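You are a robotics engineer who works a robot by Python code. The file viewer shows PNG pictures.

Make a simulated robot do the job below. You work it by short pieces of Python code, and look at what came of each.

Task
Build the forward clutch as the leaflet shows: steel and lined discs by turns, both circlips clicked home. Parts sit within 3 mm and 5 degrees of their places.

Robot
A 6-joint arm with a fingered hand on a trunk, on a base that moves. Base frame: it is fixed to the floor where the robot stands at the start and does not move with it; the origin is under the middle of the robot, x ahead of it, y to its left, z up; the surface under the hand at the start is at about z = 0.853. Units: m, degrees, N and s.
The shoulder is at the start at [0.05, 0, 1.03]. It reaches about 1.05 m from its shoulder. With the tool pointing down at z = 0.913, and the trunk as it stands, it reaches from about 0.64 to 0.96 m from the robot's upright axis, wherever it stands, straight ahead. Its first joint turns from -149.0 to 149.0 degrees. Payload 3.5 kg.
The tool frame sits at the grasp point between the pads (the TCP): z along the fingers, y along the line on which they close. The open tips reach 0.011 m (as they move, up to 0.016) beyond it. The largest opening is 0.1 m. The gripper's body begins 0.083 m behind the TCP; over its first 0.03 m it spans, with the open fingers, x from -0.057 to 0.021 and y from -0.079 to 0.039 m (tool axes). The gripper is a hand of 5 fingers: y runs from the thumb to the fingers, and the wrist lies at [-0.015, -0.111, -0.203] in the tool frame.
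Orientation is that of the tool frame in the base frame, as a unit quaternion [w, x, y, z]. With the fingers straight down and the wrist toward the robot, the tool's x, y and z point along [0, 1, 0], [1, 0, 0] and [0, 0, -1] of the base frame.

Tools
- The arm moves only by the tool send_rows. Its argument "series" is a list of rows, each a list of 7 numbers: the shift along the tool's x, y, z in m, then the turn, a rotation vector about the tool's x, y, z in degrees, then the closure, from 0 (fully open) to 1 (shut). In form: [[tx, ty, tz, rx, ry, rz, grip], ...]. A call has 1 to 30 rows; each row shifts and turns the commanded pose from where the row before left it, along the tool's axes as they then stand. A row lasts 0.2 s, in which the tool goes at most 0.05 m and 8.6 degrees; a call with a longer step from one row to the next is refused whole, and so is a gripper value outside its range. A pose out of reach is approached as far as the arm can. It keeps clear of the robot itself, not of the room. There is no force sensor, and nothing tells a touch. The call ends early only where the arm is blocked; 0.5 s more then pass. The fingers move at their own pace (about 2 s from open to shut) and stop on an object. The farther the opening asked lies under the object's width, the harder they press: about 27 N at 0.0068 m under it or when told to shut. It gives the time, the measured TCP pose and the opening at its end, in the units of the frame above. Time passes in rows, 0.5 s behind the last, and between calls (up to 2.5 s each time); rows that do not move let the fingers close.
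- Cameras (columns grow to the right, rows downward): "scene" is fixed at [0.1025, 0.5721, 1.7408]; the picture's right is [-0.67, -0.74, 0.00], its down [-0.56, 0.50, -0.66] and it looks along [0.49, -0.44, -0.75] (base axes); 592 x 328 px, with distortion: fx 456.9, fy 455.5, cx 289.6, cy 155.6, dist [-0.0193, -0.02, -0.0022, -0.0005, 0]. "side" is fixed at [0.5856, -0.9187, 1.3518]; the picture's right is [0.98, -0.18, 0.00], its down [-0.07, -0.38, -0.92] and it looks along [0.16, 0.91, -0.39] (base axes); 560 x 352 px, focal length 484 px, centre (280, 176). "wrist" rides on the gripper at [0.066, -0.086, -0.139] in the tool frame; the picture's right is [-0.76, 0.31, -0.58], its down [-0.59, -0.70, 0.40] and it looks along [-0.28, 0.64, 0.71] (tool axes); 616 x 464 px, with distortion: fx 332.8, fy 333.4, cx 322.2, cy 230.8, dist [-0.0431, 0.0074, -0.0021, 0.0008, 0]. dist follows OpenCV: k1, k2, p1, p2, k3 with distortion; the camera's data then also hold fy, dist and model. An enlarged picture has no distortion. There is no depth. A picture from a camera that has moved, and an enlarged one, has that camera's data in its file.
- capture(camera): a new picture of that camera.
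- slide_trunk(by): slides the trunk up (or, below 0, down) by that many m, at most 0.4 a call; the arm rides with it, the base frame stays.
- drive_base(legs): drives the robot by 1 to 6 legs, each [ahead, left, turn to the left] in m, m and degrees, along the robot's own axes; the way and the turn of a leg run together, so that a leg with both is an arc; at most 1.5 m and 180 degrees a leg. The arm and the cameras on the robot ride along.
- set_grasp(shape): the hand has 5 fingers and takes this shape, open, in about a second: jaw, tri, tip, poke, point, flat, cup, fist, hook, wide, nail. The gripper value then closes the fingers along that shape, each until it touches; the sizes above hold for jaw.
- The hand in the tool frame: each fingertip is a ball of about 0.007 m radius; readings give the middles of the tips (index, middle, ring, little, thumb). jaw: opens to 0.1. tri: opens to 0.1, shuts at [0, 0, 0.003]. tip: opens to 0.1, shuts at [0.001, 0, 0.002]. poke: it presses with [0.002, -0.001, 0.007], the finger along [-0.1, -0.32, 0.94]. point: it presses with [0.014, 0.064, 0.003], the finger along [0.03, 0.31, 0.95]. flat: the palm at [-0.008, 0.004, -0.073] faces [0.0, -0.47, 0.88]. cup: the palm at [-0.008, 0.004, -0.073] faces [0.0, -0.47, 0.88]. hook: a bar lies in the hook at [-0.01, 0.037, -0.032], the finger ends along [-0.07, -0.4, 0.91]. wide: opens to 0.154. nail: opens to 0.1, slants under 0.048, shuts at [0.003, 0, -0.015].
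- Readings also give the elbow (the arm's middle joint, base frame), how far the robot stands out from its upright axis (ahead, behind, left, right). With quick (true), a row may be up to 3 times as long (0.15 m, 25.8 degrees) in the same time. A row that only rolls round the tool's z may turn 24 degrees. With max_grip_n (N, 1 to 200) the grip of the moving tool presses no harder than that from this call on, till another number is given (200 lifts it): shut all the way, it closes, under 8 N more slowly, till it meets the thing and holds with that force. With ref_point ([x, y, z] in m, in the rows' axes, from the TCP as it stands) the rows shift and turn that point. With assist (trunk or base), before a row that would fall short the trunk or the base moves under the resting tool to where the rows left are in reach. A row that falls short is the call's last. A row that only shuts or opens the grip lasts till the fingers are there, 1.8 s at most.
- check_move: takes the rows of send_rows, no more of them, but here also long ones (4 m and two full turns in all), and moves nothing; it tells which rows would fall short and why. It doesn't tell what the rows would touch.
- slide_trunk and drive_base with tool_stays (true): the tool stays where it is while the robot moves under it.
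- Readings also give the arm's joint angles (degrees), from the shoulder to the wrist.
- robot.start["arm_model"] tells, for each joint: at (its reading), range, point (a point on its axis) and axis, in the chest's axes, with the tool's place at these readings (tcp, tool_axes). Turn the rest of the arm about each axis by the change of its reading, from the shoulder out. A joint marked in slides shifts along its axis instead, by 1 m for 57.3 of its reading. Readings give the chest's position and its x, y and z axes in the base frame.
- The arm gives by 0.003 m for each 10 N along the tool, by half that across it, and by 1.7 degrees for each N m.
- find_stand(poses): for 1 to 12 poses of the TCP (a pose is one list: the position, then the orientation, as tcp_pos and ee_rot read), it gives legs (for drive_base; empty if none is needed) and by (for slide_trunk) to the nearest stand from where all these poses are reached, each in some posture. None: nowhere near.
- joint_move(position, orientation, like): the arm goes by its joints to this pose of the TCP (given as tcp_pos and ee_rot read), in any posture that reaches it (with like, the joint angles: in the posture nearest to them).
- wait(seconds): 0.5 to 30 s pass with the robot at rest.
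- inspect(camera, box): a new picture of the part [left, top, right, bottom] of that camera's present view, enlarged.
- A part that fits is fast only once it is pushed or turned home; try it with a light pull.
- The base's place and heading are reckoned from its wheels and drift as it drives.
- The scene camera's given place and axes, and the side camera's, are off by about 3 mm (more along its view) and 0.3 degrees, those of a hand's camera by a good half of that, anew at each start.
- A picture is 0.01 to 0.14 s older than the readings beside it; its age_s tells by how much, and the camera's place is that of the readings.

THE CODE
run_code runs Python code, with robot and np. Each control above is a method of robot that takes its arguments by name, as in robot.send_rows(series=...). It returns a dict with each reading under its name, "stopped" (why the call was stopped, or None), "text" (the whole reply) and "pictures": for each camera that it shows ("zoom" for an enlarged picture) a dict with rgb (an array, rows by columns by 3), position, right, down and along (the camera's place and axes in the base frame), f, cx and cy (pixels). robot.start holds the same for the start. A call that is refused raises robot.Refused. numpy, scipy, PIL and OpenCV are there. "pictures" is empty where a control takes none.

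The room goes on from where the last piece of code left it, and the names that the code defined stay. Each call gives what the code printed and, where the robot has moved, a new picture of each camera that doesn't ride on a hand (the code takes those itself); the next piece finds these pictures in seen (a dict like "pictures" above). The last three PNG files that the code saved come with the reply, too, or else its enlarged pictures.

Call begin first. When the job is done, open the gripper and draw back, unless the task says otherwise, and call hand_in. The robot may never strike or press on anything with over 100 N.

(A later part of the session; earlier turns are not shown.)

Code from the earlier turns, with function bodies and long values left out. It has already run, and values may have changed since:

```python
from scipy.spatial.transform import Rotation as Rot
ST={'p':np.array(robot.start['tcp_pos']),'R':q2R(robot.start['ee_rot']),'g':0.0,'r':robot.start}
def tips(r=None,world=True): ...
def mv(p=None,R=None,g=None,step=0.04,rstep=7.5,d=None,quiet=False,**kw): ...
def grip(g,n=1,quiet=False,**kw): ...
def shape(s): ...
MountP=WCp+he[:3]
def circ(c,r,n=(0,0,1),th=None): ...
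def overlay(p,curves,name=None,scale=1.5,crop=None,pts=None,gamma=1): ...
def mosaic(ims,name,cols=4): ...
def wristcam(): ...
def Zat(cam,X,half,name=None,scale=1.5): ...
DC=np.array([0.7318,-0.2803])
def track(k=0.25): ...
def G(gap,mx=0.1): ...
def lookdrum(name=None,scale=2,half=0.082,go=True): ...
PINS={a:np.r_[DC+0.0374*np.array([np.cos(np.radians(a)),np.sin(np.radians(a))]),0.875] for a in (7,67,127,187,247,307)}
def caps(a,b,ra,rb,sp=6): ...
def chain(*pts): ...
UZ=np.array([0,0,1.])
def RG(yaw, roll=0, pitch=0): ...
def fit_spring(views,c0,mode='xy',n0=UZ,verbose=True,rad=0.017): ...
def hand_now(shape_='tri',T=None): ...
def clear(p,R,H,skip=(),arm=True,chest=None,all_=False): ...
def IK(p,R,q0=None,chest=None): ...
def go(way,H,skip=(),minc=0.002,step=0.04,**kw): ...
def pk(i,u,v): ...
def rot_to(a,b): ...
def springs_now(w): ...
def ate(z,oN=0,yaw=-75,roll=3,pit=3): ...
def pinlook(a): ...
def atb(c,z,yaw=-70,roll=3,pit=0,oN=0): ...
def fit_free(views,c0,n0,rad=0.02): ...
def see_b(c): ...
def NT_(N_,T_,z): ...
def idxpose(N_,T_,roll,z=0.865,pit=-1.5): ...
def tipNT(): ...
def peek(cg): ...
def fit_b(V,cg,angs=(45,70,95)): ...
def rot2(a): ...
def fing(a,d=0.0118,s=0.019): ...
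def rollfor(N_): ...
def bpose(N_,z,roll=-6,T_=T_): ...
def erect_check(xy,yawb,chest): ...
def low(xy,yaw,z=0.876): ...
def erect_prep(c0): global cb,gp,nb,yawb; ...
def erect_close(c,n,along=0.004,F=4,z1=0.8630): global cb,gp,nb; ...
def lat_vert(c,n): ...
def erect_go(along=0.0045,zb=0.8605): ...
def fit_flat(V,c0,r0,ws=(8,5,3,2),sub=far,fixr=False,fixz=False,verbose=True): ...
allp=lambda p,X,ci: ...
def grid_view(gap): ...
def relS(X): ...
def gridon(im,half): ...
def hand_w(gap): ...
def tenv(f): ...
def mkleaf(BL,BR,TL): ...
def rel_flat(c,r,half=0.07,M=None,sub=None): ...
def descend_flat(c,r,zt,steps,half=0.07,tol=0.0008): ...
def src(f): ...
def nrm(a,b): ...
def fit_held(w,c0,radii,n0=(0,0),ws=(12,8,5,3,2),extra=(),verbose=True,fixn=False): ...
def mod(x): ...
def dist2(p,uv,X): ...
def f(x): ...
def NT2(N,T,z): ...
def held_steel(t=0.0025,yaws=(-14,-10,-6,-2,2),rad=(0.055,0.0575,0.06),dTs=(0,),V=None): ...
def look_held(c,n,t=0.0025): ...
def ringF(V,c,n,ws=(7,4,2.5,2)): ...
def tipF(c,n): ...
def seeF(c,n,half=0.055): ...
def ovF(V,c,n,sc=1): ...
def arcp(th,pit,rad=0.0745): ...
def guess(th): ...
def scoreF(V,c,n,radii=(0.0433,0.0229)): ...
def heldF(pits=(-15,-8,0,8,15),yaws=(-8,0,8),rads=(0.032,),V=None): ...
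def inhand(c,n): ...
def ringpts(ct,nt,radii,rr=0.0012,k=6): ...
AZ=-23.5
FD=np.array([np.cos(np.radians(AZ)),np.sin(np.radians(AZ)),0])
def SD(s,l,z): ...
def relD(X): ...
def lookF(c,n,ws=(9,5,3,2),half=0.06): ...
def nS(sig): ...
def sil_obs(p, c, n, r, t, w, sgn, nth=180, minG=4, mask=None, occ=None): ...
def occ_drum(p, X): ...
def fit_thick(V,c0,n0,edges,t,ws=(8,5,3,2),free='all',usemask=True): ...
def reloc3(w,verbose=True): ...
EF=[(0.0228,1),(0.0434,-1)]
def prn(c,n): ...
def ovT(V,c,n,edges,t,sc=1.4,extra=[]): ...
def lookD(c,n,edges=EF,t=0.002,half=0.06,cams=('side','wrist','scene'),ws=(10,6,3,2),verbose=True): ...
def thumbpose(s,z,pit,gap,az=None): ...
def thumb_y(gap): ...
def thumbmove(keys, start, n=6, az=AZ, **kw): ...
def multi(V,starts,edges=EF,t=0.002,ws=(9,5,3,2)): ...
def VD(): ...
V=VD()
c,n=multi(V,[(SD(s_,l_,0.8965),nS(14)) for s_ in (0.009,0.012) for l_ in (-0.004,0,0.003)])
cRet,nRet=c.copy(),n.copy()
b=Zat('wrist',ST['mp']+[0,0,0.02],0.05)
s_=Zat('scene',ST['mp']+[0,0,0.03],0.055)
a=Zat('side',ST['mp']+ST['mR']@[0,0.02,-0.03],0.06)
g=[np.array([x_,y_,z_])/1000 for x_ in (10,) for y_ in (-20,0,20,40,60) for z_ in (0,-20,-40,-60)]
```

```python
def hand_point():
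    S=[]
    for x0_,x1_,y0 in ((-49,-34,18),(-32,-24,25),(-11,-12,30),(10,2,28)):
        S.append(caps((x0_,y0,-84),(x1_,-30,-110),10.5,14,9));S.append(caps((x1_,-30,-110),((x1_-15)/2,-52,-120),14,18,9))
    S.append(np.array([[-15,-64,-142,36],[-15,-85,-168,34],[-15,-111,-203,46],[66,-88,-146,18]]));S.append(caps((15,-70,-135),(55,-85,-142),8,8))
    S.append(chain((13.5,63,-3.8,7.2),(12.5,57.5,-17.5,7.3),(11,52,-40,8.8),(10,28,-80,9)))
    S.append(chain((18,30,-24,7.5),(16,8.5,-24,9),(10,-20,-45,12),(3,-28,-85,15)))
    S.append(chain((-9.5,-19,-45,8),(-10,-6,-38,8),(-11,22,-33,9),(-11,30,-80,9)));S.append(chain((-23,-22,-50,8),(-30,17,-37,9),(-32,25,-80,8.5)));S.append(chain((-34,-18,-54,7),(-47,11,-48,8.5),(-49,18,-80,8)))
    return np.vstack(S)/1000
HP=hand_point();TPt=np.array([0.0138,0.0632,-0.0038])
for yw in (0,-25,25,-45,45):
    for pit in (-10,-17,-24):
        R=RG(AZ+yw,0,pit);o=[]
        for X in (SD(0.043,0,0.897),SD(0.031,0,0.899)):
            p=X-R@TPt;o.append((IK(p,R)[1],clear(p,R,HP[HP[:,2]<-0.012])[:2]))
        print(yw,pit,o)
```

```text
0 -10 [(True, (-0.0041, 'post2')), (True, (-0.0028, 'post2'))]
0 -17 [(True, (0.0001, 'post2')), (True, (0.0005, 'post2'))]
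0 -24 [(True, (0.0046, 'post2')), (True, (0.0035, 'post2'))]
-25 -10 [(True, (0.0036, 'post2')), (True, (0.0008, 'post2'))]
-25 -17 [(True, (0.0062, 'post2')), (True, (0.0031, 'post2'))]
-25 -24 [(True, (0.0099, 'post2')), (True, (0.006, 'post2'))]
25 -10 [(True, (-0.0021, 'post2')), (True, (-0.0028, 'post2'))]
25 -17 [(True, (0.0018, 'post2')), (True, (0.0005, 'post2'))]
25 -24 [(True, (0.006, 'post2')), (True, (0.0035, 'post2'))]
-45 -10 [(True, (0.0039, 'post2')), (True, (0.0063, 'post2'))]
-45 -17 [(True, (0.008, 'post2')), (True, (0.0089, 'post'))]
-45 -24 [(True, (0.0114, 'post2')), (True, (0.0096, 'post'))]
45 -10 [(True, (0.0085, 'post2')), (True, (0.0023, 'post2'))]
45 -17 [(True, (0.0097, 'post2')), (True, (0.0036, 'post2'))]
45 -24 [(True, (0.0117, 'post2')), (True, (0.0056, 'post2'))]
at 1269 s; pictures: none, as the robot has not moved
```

```python
Rq=RG(AZ-25,0,-20)
def tipat(X,R=None,T=None): R=Rq if R is None else R;return np.array(X)-R@(TPt if T is None else T),R
go([tipat(SD(0.043,0,0.99)),tipat(SD(0.043,0,0.93))],HP,step=0.02);track()
mv(*tipat(SD(0.0432,0,0.904)),step=0.005,quiet=True);robot.wait(seconds=0.5)
def tipcheck(T=None,V=None):
    V=V or VD();w=V[1];X=w['tcp']+w['Rt']@(TPt if T is None else T)
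    print('tip by wrist',relD(X),'cmd',relD(ST['p']+ST['R']@(TPt if T is None else T)),'read',relD(tips()[0]));return X,V
def ballov(v,X,r=0.007): 
    d=X-v['position'];return circ(X,r,d/np.linalg.norm(d))[::4]
X,V=tipcheck();mosaic([overlay(v,[ballov(v,X)],scale=1.5) for v in V],'a.png',2)
```

```text
path clearance (0.0198, 'wall', (13, 63, -4), array([ 0.721, -0.261,  0.948])) IK bad [] 0 end q [ 21.1  88.8   0.   11.5  -8.1 -73.7  28.7]
rim fix [-0.4 -0.8 -2.5] 99 tip by wrist [ 43.5  -1.5 902.2] cmd [ 43.2  -0.  904. ] read [ 43.3  -0.6 904.7]
at 1274 s; pictures: scene, side, a.png
```

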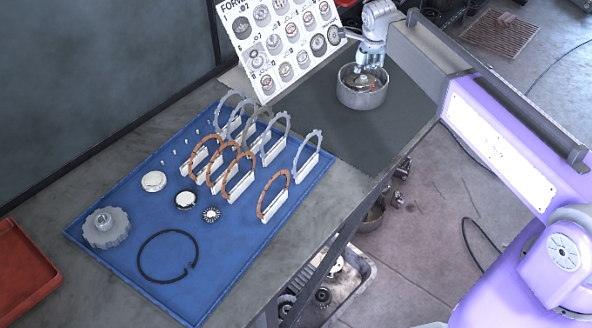

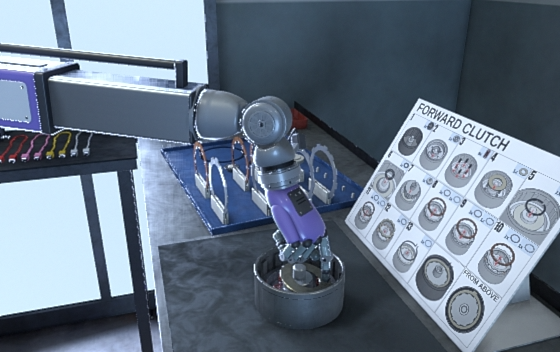

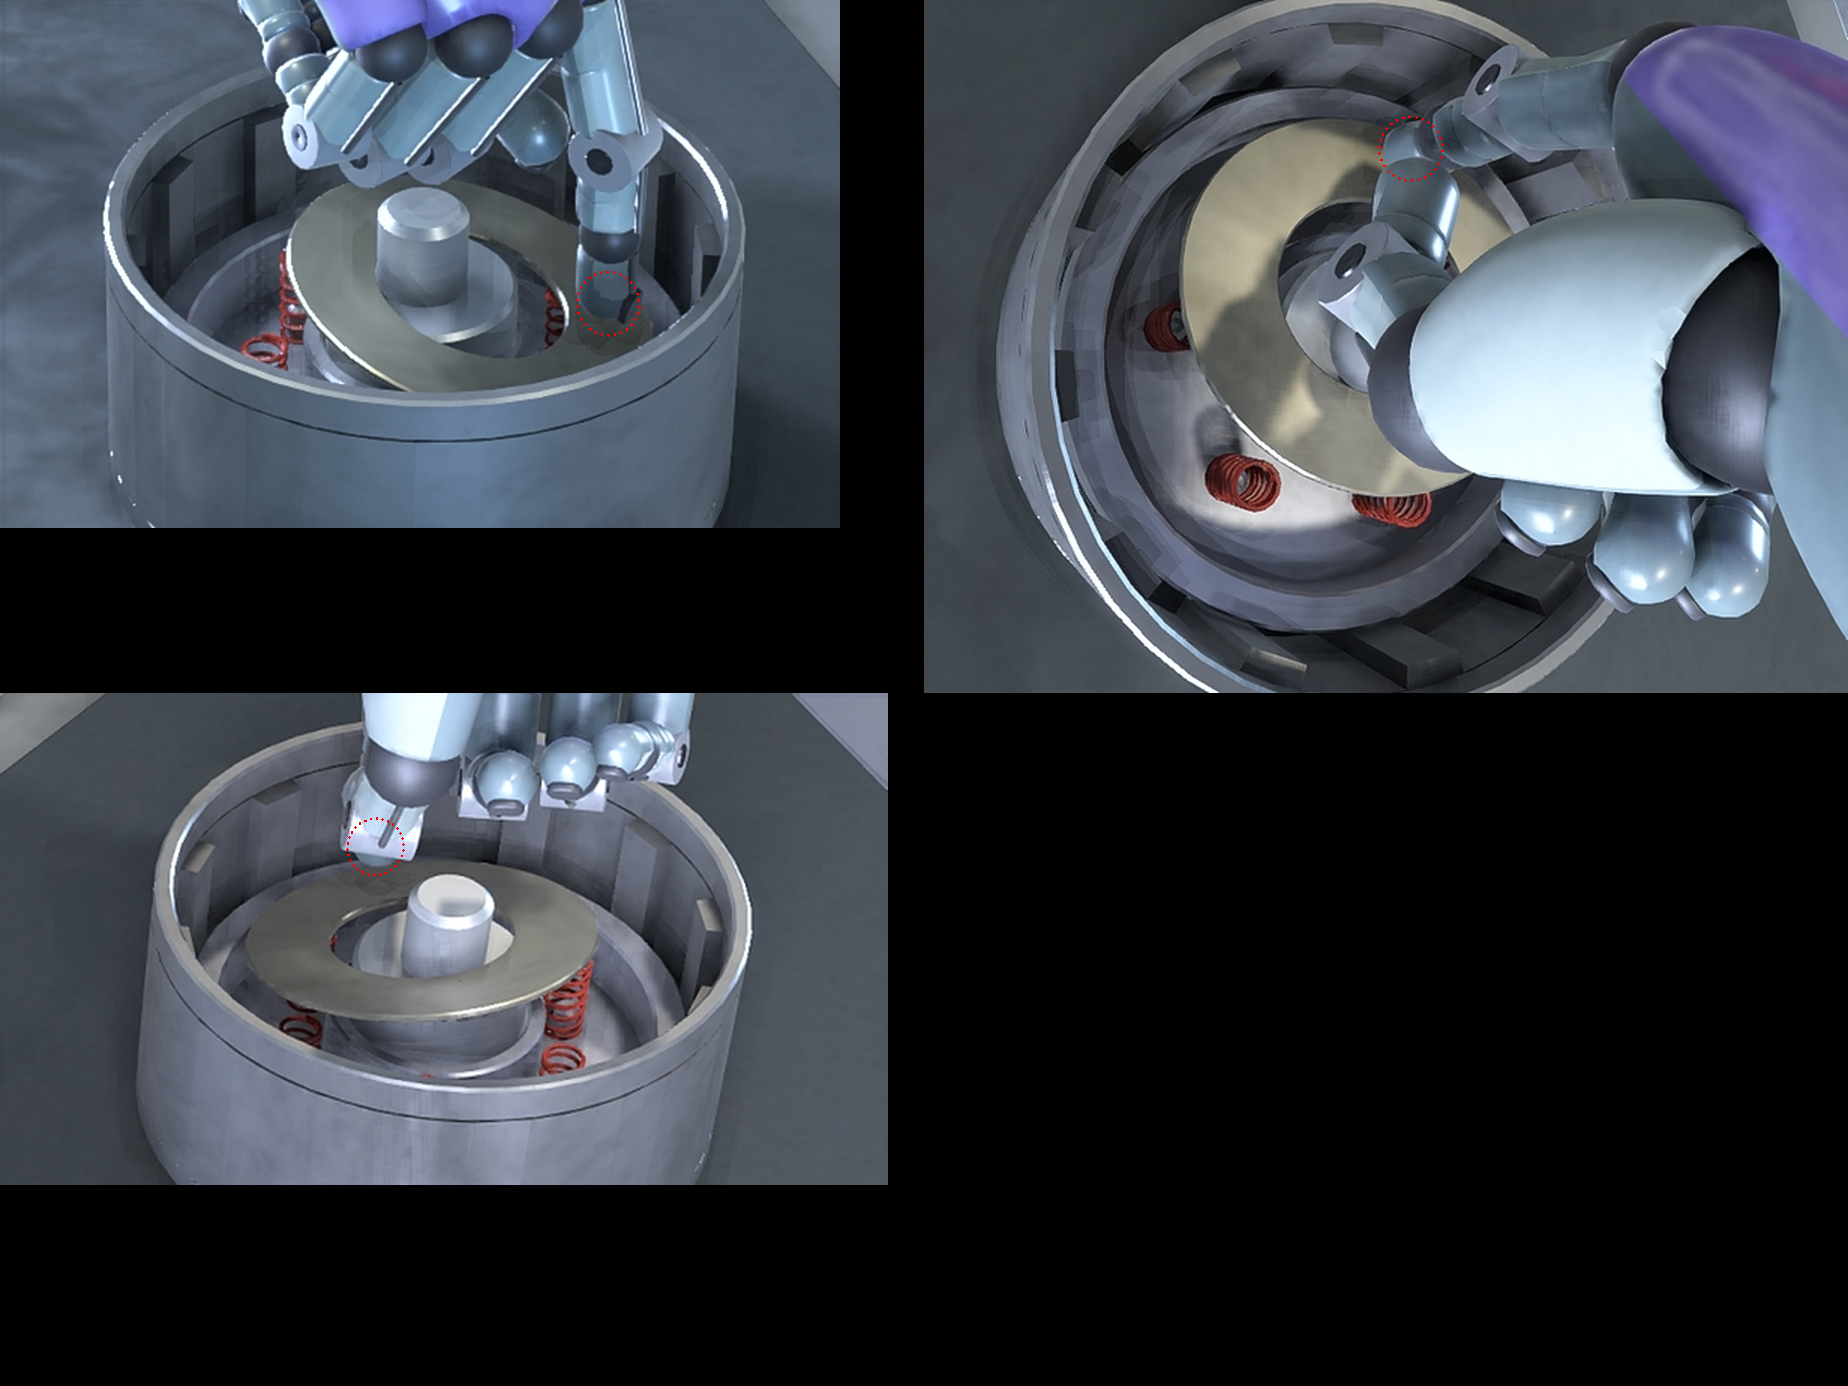

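```python
def fixedD(c,n,edges=EF,t=0.002,starts=None,cams=('side','scene'),z=0.905):
    V=[Zat(k,np.r_[DC,z],0.06) for k in cams];c,n=multi(V,starts or [(c,n)],edges,t);return c,n,V
mv(*tipat(SD(0.0425,0,0.8962)),step=0.002,quiet=True);print(relD(tips()[0]));c,n,V=fixedD(cRet,nRet)
mv(*tipat(SD(0.0365,0,0.8972)),step=0.001,quiet=True);robot.wait(seconds=0.5);print(relD(tips()[0]))
c,n,V=fixedD(c,n,starts=[(c-k*FD,n) for k in (0,0.003,0.006)])
mosaic(ovT(V,c,n,EF,0.002,1.5),'a.png',2)
```

```text
[ 40.   -2.8 897.5]
[176] ring s,l,z [ 11.4   0.5 897.9] slope 15.1 side tilt 1.3
[ 35.7  -1.3 898.9]
[178, 177, 110] ring s,l,z [ 11.4   0.5 897.8] slope 15.0 side tilt 1.3
at 1278 s; pictures: scene, side, a.png
```

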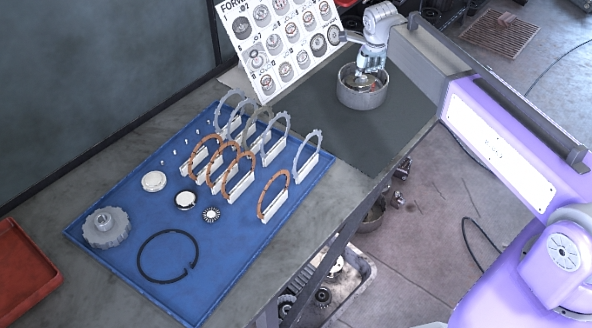

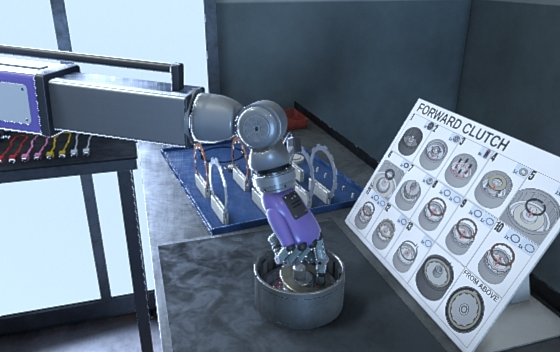

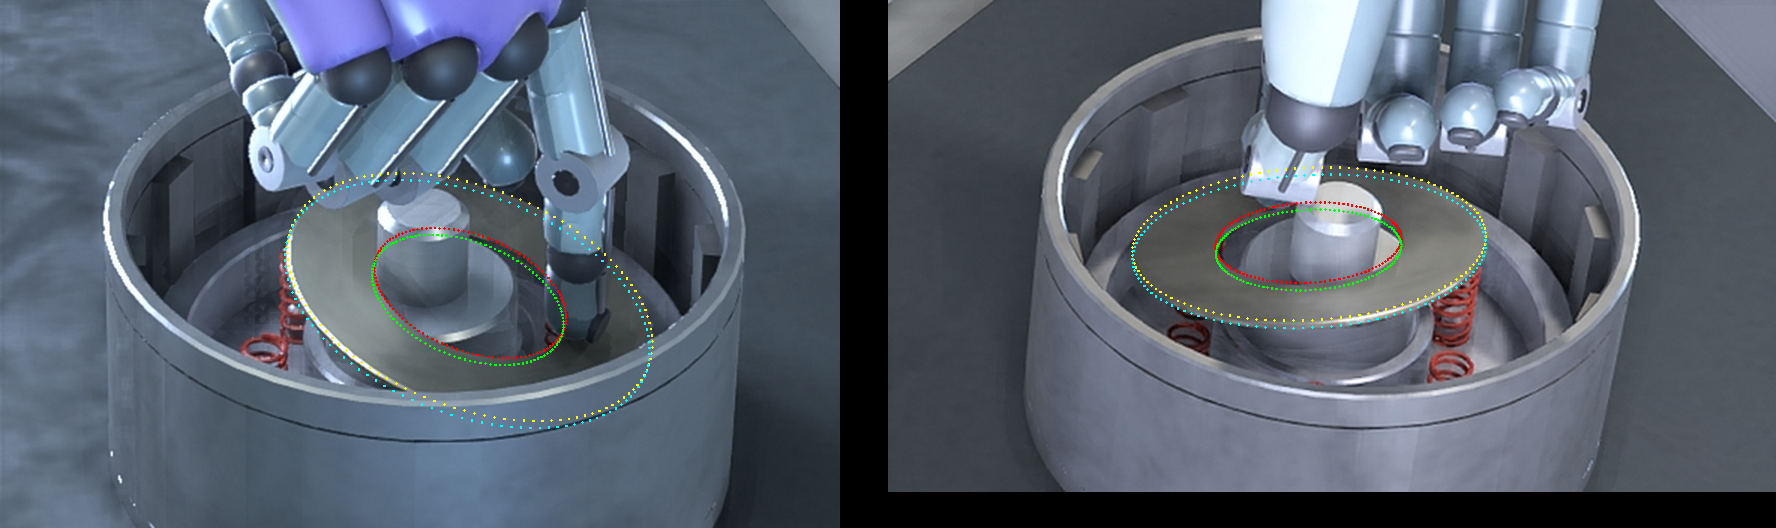

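```python
mv(*tipat(SD(0.037,0,0.902)),step=0.003,quiet=True);mv(*tipat(SD(0.0445,0.001,0.901)),step=0.003,quiet=True)
mv(*tipat(SD(0.0435,0.001,0.8938)),step=0.002,quiet=True);print(relD(tips()[0]),tips(world=False)[0]);c,n,V=fixedD(cRet,nRet,starts=[(cRet,nRet),(cRet+[0,0,0.002],nS(20))])
mv(*tipat(SD(0.0375,0.001,0.895)),step=0.001,quiet=True);robot.wait(seconds=0.5);print(relD(tips()[0]),tips(world=False)[0])
c,n,V=fixedD(c,n,starts=[(cRet-k*FD,nRet) for k in (0,0.003,0.006)])
mosaic(ovT(V,c,n,EF,0.002,1.5),'a.png',2)
```

```text
[ 41.1  -0.  895.8] [ 0.0135  0.0631 -0.0038]
[182, 182] ring s,l,z [ 11.5   0.4 897.9] slope 15.3 side tilt 1.3
[ 37.1   0.4 897.9] [ 0.0133  0.062  -0.0048]
[178, 177, 177] ring s,l,z [ 10.2   0.3 898. ] slope 14.8 side tilt 1.2
at 1282 s; pictures: scene, side, a.png
```

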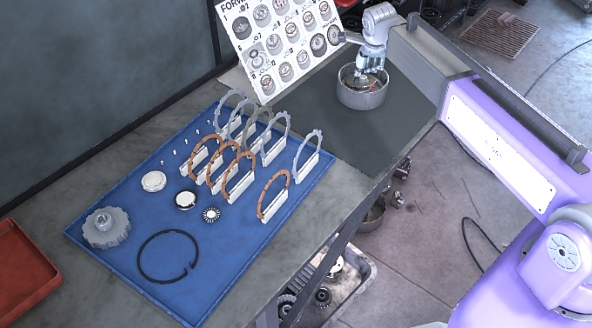

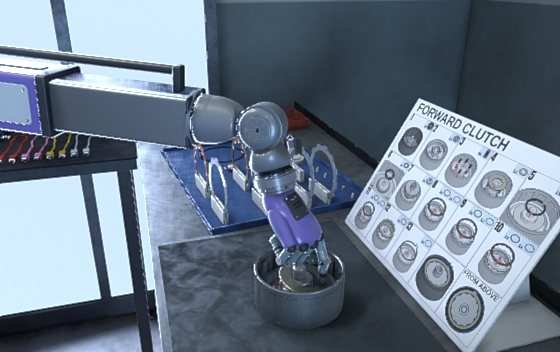

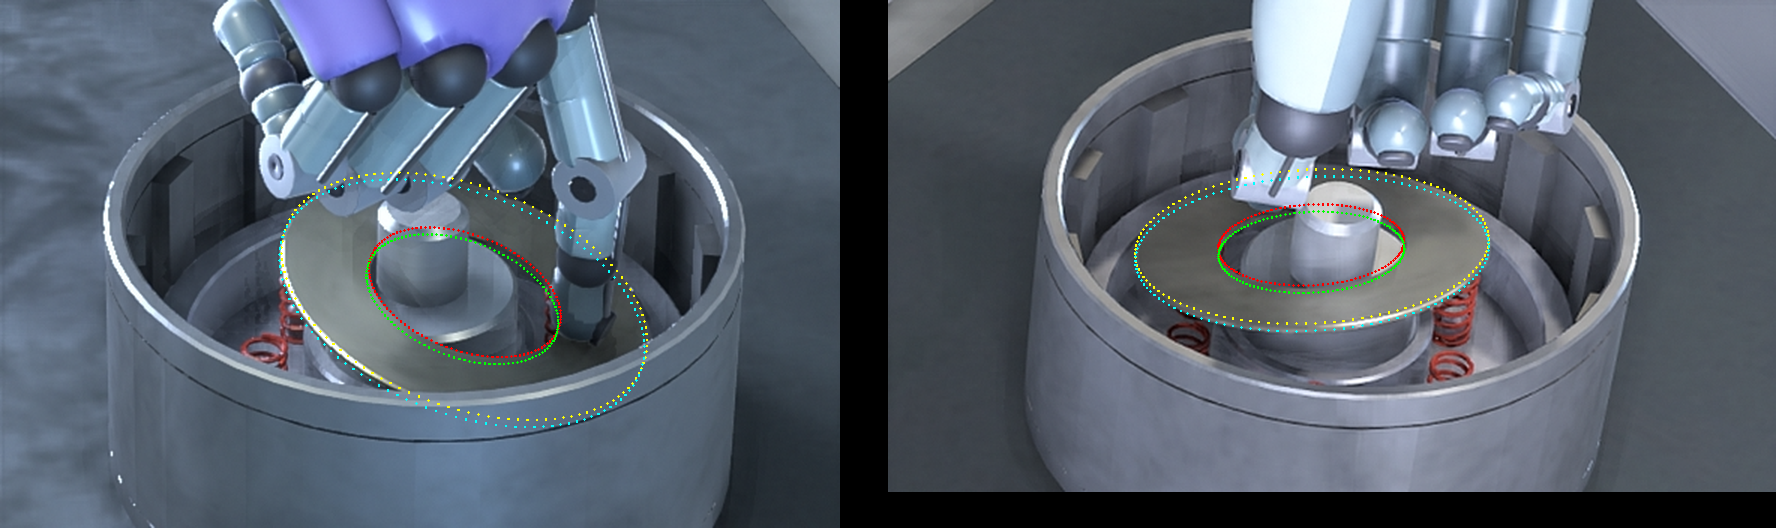

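```python
def stroke(s0,z0,s1,z1,l=0.001,c=None,n=None):
    X=relD(ST['p']+ST['R']@TPt)/1000
    mv(*tipat(SD(X[0],X[1],0.902)),step=0.003,quiet=True);mv(*tipat(SD(s0+0.001,l,0.901)),step=0.003,quiet=True)
    mv(*tipat(SD(s0,l,z0)),step=0.002,quiet=True);print('down',relD(tips()[0]),end=' ')
    mv(*tipat(SD(s1,l,z1)),step=0.001,quiet=True);robot.wait(seconds=0.5);print('end',relD(tips()[0]),clear(ST['mp'],ST['mR'],HP[HP[:,2]<-0.012])[:2])
    return fixedD(c,n,starts=[(c-k*FD,n) for k in (0,0.003,0.006)]+[(SD(0,0,0.891),UZ)])
c,n,V=stroke(0.043,0.8925,0.036,0.8935,c=c,n=n)
mosaic(ovT(V,c,n,EF,0.002,1.5),'a.png',2)
```

```text
down [ 40.5  -1.2 894. ] end [ 36.5  -0.8 896.9] (0.0034, 'post2')
[187, 184, 183, 67] ring s,l,z [  6.2  -0.9 900. ] slope 17.3 side tilt 0.5
at 1288 s; pictures: scene, side, a.png
```

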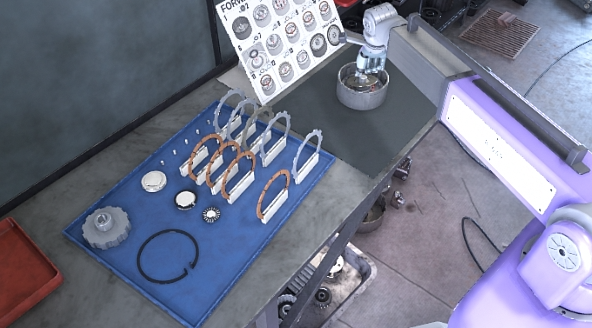

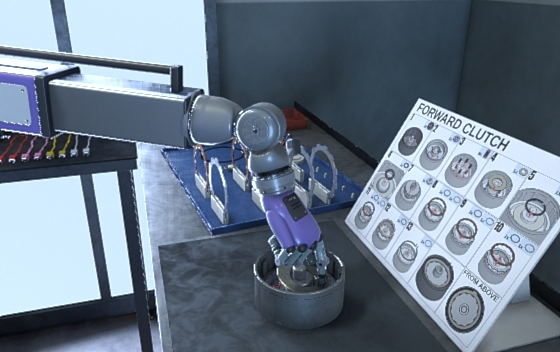

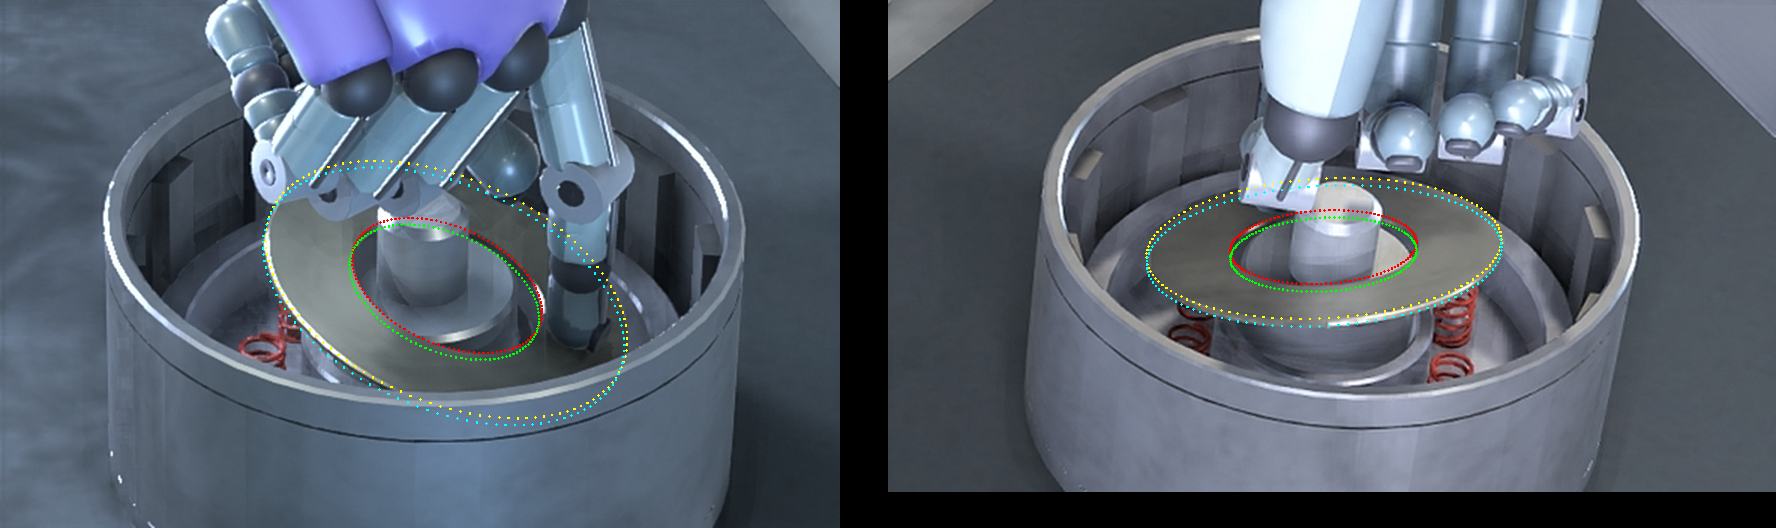

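```python
mv(*tipat(SD(0.0305,0.0015,0.8945)),step=0.001,quiet=True);robot.wait(seconds=0.5);print('end',relD(tips()[0]),clear(ST['mp'],ST['mR'],HP[HP[:,2]<-0.012])[:2])
c,n,V=fixedD(c,n,starts=[(c-k*FD+dz*UZ,nS(sg)) for k in (0.002,0.005) for dz,sg in ((0,16),(-0.002,12))]+[(SD(0,0,0.891),UZ)]);I1=ovT(V,c,n,EF,0.002,1.5)
mv(d=[0,0,0.008],step=0.002,quiet=True);robot.wait(seconds=0.5)
c,n,V=fixedD(c,n,starts=[(SD(s_,0,z_),nS(sg)) for s_ in (0.001,0.004) for z_,sg in ((0.8985,13),(0.896,10))]+[(SD(0,0,0.891),UZ)])
mosaic(I1+ovT(V,c,n,EF,0.002,1.5),'a.png',2)
```

```text
end [ 28.2  -0.  898. ] (0.0034, 'post2')
[188, 117, 105, 88] ring s,l,z [  0.2  -0.  892.7] slope 2.0 side tilt 3.4
[225, 106, 106, 105] ring s,l,z [  0.2  -0.3 891.7] slope -1.1 side tilt 1.8
at 1292 s; pictures: scene, side, a.png
```

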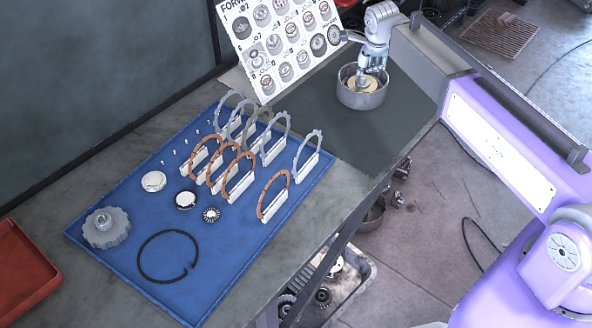

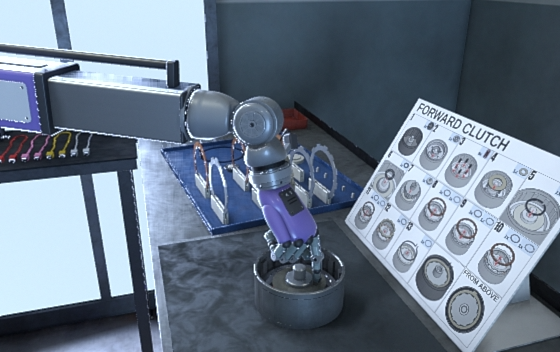

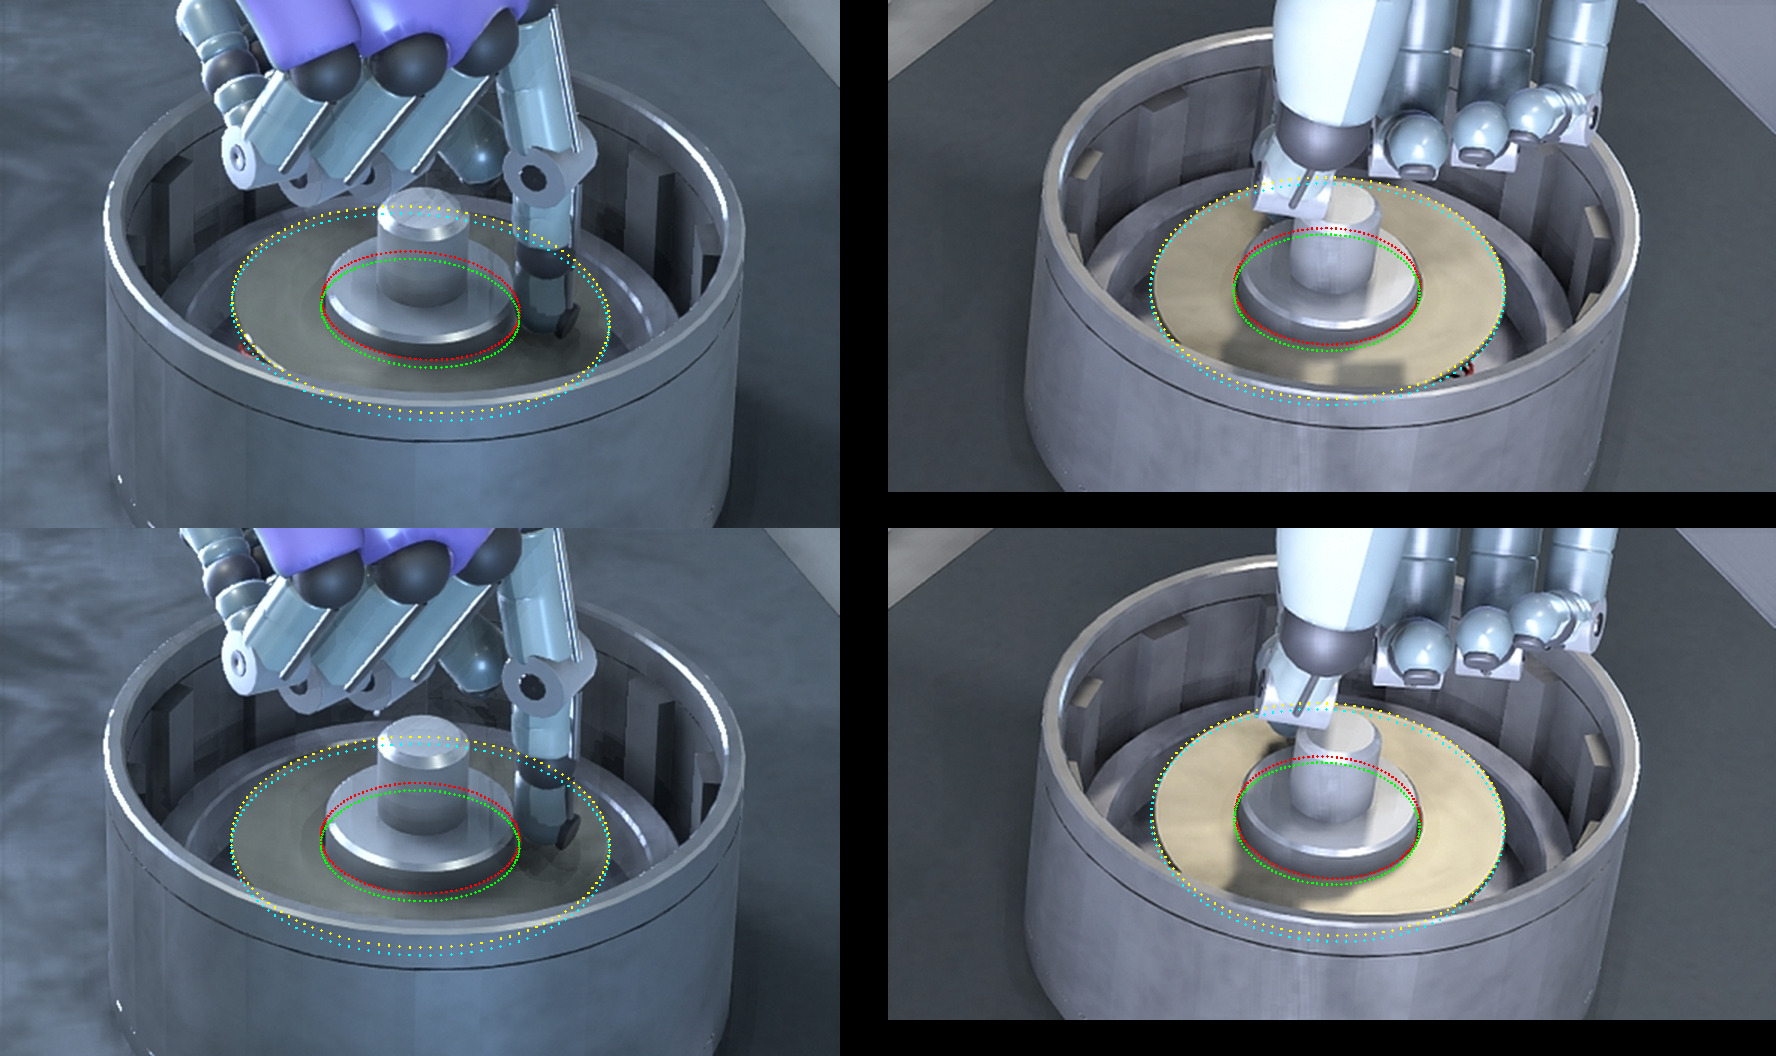

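```python
mv(d=[0,0,0.07],step=0.01,quiet=True);track()
shape('tri');grip(G(0.02),1,quiet=True)
w=lookdrum();robot.wait(seconds=0.5)
V=VD();c,n=multi(V,[(SD(0,0,0.8915),UZ),(SD(0,0,0.8905),UZ)])
mosaic(ovT(V,c,n,EF,0.002,1.5),'a.png',2)
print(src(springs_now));print(PINS)
```

```text
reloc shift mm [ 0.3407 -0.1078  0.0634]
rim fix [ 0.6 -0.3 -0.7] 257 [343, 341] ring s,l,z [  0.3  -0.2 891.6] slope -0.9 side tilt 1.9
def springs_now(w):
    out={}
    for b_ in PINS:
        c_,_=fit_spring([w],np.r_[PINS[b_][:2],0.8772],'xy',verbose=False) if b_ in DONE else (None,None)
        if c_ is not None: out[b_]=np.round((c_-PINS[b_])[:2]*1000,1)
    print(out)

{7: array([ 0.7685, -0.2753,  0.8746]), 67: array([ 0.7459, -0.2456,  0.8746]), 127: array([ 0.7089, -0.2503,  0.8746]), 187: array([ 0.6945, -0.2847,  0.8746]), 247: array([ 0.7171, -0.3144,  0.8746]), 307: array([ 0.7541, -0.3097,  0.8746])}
at 1299 s; pictures: scene, side, a.png
```

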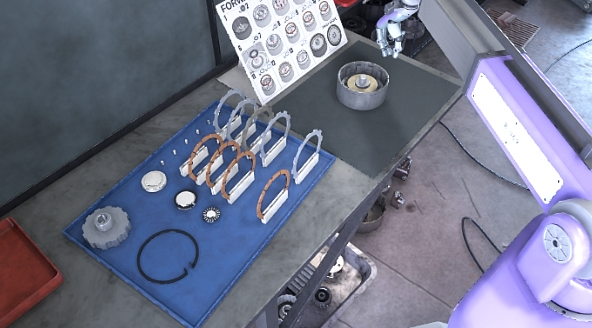

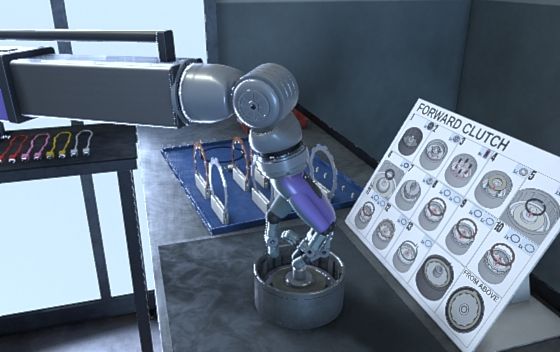

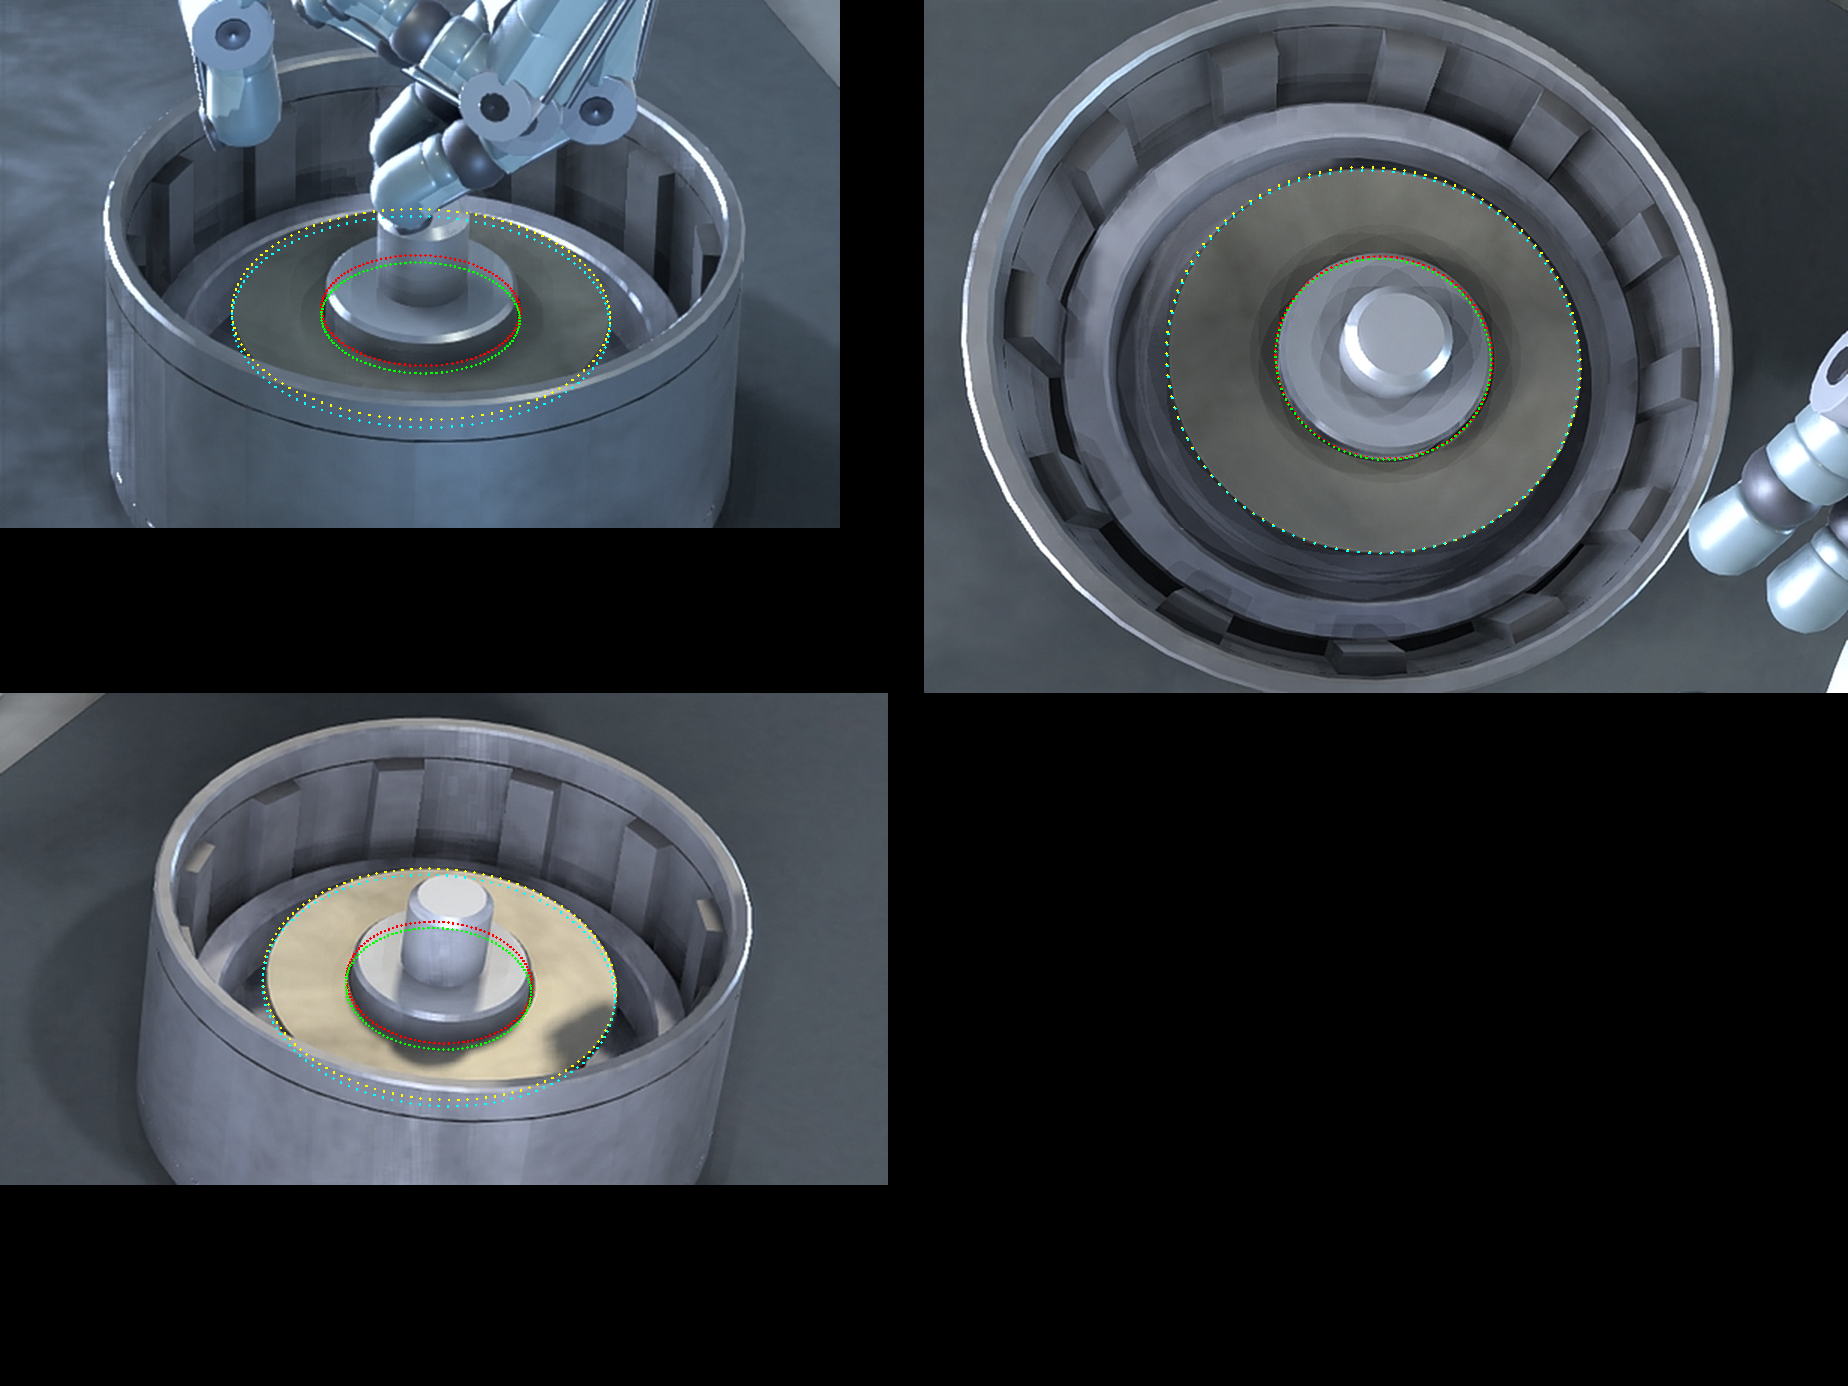

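```python
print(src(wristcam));print(MountP)
W0=wristcam();CR=ST['mR'].T@np.c_[W0['right'],W0['down'],W0['along']];print(CR.round(3),W0['f'],W0['cx'],W0['cy'])
Hn=hand_now()
def viewpose(X,az,el,dist,H=None,yaws=range(-110,111,10),pits=range(-50,41,10),rolls=(-30,-15,0,15,30),minc=0.015):
    H=Hn if H is None else H
    d=np.array([np.cos(np.radians(az))*np.cos(np.radians(el)),np.sin(np.radians(az))*np.cos(np.radians(el)),np.sin(np.radians(el))]);C=X+dist*d;out=[]
    for y_ in yaws:
        for p_ in pits:
            for r_ in rolls:
                R=RG(AZ+y_,r_,p_);v=CR.T@R.T@(-d)
                if v[2]<0.3: continue
                u_,v_=W0['f']*v[0]/v[2]+W0['cx'],W0['f']*v[1]/v[2]+W0['cy']
                if not(50<u_<400 and 50<v_<410): continue
                p=C-R@MountP;Xh=H[:,:3]@R.T+p;t=(Xh-C)@(-d);k=(t>0.02)&(t<dist)
                if k.any() and (np.linalg.norm(np.cross(Xh[k]-C,d),axis=1)-H[k,3]).min()<0.012: continue
                out.append((abs(y_)*1.0+abs(p_)*0.7+abs(r_)*0.7+0.1*np.hypot(u_-280,v_-230),y_,p_,r_,p,R))
    out.sort(key=lambda o:o[0])
    for o in out[:60]:
        if clear(o[4],o[5],H)[0]<minc: continue
        q,ok=IK(o[4],o[5])
        if ok and abs(q[5])>10 and q[3]<18.5 and q[3]>0.4: return o[4],o[5],o[1:4],q
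    return None
VP={}
for b_ in PINS:
    r=viewpose(np.r_[DC+0.042*np.array([np.cos(np.radians(b_)),np.sin(np.radians(b_))]),0.882],b_,57,0.19);VP[b_]=r
    print(b_,None if r is None else (r[0].round(3),r[2],r[3]))
```

```text
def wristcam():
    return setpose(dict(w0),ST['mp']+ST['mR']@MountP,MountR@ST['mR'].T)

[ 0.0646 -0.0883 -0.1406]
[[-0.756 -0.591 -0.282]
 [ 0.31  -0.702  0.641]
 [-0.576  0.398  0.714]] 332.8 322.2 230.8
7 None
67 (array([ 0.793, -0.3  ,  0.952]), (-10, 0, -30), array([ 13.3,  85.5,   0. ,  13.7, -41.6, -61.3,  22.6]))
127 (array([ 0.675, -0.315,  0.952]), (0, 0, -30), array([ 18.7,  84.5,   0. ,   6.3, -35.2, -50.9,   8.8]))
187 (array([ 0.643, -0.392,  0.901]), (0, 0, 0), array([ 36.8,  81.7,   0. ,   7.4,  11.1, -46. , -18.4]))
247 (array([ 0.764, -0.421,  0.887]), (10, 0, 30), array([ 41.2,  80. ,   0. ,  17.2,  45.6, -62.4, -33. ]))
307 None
at 1299 s; pictures: none, as the robot has not moved
```

```python
def sprX(b_,r=0.041,z=0.882): return np.r_[DC+r*np.array([np.cos(np.radians(b_)),np.sin(np.radians(b_))]),z]
for b_,azs in ((307,(290,280,270,260)),(7,(25,35,45,55))):
    for az in azs:
        r=viewpose(sprX(b_),az,56,0.19,rolls=(-45,-30,-15,0,15,30,45))
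        print(b_,az,None if r is None else (r[0].round(3),r[2],r[3]))
        if r is not None: VP[b_]=r;break
```

```text
307 290 None
307 280 None
307 270 None
307 260 None
7 25 None
7 35 (array([ 0.786, -0.35 ,  0.95 ]), (-40, 0, -30), array([ 15.4,  85.8,   0. ,  18. , -46.4, -81.1,  43.5]))
at 1299 s; pictures: none, as the robot has not moved
```

```python
rng=np.random.default_rng(0)
def viewrand(X,azr,elr,dr,H=None,N=6000,minc=0.015,chest=None,nbest=3):
    H=Hn if H is None else H;ch=np.array(ST['r']['chest position'] if chest is None else chest);out=[]
    for i in range(N):
        az,el,dist=rng.uniform(*azr),rng.uniform(*elr),rng.uniform(*dr)
        d=np.array([np.cos(np.radians(az))*np.cos(np.radians(el)),np.sin(np.radians(az))*np.cos(np.radians(el)),np.sin(np.radians(el))]);C=X+dist*d
        v=np.array([(rng.uniform(50,400)-W0['cx'])/W0['f'],(rng.uniform(50,410)-W0['cy'])/W0['f'],1]);v=CR@v/np.linalg.norm(v)
        R=Rot.from_rotvec(-d*rng.uniform(-np.pi,np.pi)).as_matrix()@rot_to(v,-d);p=C-R@MountP
        Wp=p+R@np.array([-0.015,-0.111,-0.203]);dd=Wp-ch;rr=np.hypot(np.hypot(dd[0],dd[1])-0.05,dd[2])
        if rr>0.83: continue
        Xh=H[:,:3]@R.T+p;t=(Xh-C)@(-d);k=(t>0.02)&(t<dist)
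        if k.any() and (np.linalg.norm(np.cross(Xh[k]-C,d),axis=1)-H[k,3]).min()<0.012: continue
        out.append((np.degrees(Rot.from_matrix(R@RG(AZ).T).magnitude()),az,el,dist,p,R))
    out.sort(key=lambda o:o[0]);res=[]
    for o in out[:400]:
        cl=clear(o[4],o[5],H,chest=ch)
        if cl[0]<minc: continue
        q,ok=IK(o[4],o[5],None,list(ch))
        if ok and abs(q[5])>10 and 0.3<q[3]<18.7: res.append((o[4],o[5],np.round(o[:4],2),q))
        if len(res)>=nbest: break
    return res
for ch in (1.19,1.08):
    res=viewrand(sprX(307),(265,320),(54,64),(0.12,0.22),chest=[0.001,0,ch]);print(ch,[(r[0].round(3),r[2],r[3]) for r in res])
```

```text
1.19 [(array([ 0.703, -0.39 ,  0.897]), array([ 68.08, 286.23,  61.41,   0.2 ]), array([ 33.9,  85.1,   0. ,  18.6,   1.9, -92.2,  41.9])), (array([ 0.693, -0.402,  0.904]), array([ 71.37, 290.49,  62.92,   0.19]), array([ 31.8,  85.9,   0. ,  18.1,  -9.4, -92.3,  51.3])), (array([ 0.681, -0.39 ,  0.911]), array([ 77.54, 286.07,  62.88,   0.2 ]), array([ 32.2,  86.2,   0. ,  17.9,  -7.5, -96.6,  55.5]))]
1.08 [(array([ 0.764, -0.421,  0.899]), array([ 48.77, 279.34,  63.33,   0.22]), array([ 35.7,  92.6,   0. ,  17.8,  11.9, -78.3,  27.9])), (array([ 0.717, -0.427,  0.894]), array([ 58.43, 281.75,  63.33,   0.2 ]), array([ 33.5,  93.3,   0. ,  17.2,  -5.2, -86.5,  41.8])), (array([ 0.71 , -0.388,  0.904]), array([ 60.01, 271.97,  61.93,   0.22]), array([ 36.8,  92.5,   0. ,  18.6,  14.8, -97.5,  27.3]))]
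at 1299 s; pictures: none, as the robot has not moved
```

```python
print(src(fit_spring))
res=viewrand(sprX(307),(275,320),(54,62),(0.15,0.22),N=9000);print([(r[0].round(3),r[2],r[3]) for r in res]);VP[307]=res[0]
def visit(p,R,zs=0.99,H=None):
    H=Hn if H is None else H
    p0=ST['p'].copy();way=[(np.r_[p0[:2],max(p0[2],zs)],ST['R']),(np.r_[p[:2],max(p[2],zs)],R),(p,R)];go(way,H,minc=0.008,step=0.03);track();robot.wait(seconds=0.5)
SV={}
for b_ in (307,247):
    visit(*VP[b_][:2]);w=Zat('wrist',np.r_[DC,0.9],0.09);d_=reloc3(w);z=Zat('wrist',sprX(b_),0.025);z['position']=z['position']+d_;SV[b_]=z
def sprov(z,b_): 
    P=PINS[b_];return overlay(z,[circ([P[0],P[1],zz],0.005)[::6] for zz in (0.867,0.878,0.8895)],scale=1.4,gamma=0.7)
mosaic([sprov(SV[b_],b_) for b_ in SV],'a.png',2)
```

```text
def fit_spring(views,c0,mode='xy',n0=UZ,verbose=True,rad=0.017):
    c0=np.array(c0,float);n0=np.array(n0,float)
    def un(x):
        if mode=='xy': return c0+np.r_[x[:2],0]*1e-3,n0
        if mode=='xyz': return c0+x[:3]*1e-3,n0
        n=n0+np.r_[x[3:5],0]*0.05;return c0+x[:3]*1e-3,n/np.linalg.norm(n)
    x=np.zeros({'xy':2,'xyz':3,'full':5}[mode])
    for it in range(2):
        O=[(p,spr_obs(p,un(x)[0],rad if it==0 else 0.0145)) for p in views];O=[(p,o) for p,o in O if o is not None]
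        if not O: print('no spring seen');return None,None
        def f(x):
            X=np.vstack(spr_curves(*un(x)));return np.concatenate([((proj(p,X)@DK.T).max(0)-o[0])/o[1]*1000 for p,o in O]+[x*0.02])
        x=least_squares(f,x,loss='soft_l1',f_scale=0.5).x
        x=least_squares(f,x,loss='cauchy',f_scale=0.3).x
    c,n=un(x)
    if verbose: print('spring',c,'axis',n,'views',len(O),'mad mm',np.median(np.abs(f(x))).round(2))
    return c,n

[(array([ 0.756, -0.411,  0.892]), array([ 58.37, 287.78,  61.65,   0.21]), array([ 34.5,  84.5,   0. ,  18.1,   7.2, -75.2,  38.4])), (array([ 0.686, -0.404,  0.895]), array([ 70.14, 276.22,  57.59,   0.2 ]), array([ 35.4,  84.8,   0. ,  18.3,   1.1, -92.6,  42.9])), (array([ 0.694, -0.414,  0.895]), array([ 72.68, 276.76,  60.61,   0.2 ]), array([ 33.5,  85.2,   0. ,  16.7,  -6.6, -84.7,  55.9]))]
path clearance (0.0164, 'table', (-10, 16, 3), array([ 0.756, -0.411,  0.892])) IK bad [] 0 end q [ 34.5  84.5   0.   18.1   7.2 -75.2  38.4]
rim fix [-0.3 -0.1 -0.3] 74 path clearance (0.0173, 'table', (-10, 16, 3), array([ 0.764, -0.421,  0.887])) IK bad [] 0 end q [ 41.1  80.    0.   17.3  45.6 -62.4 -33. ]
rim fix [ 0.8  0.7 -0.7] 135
at 1310 s; pictures: scene, side, a.png
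```

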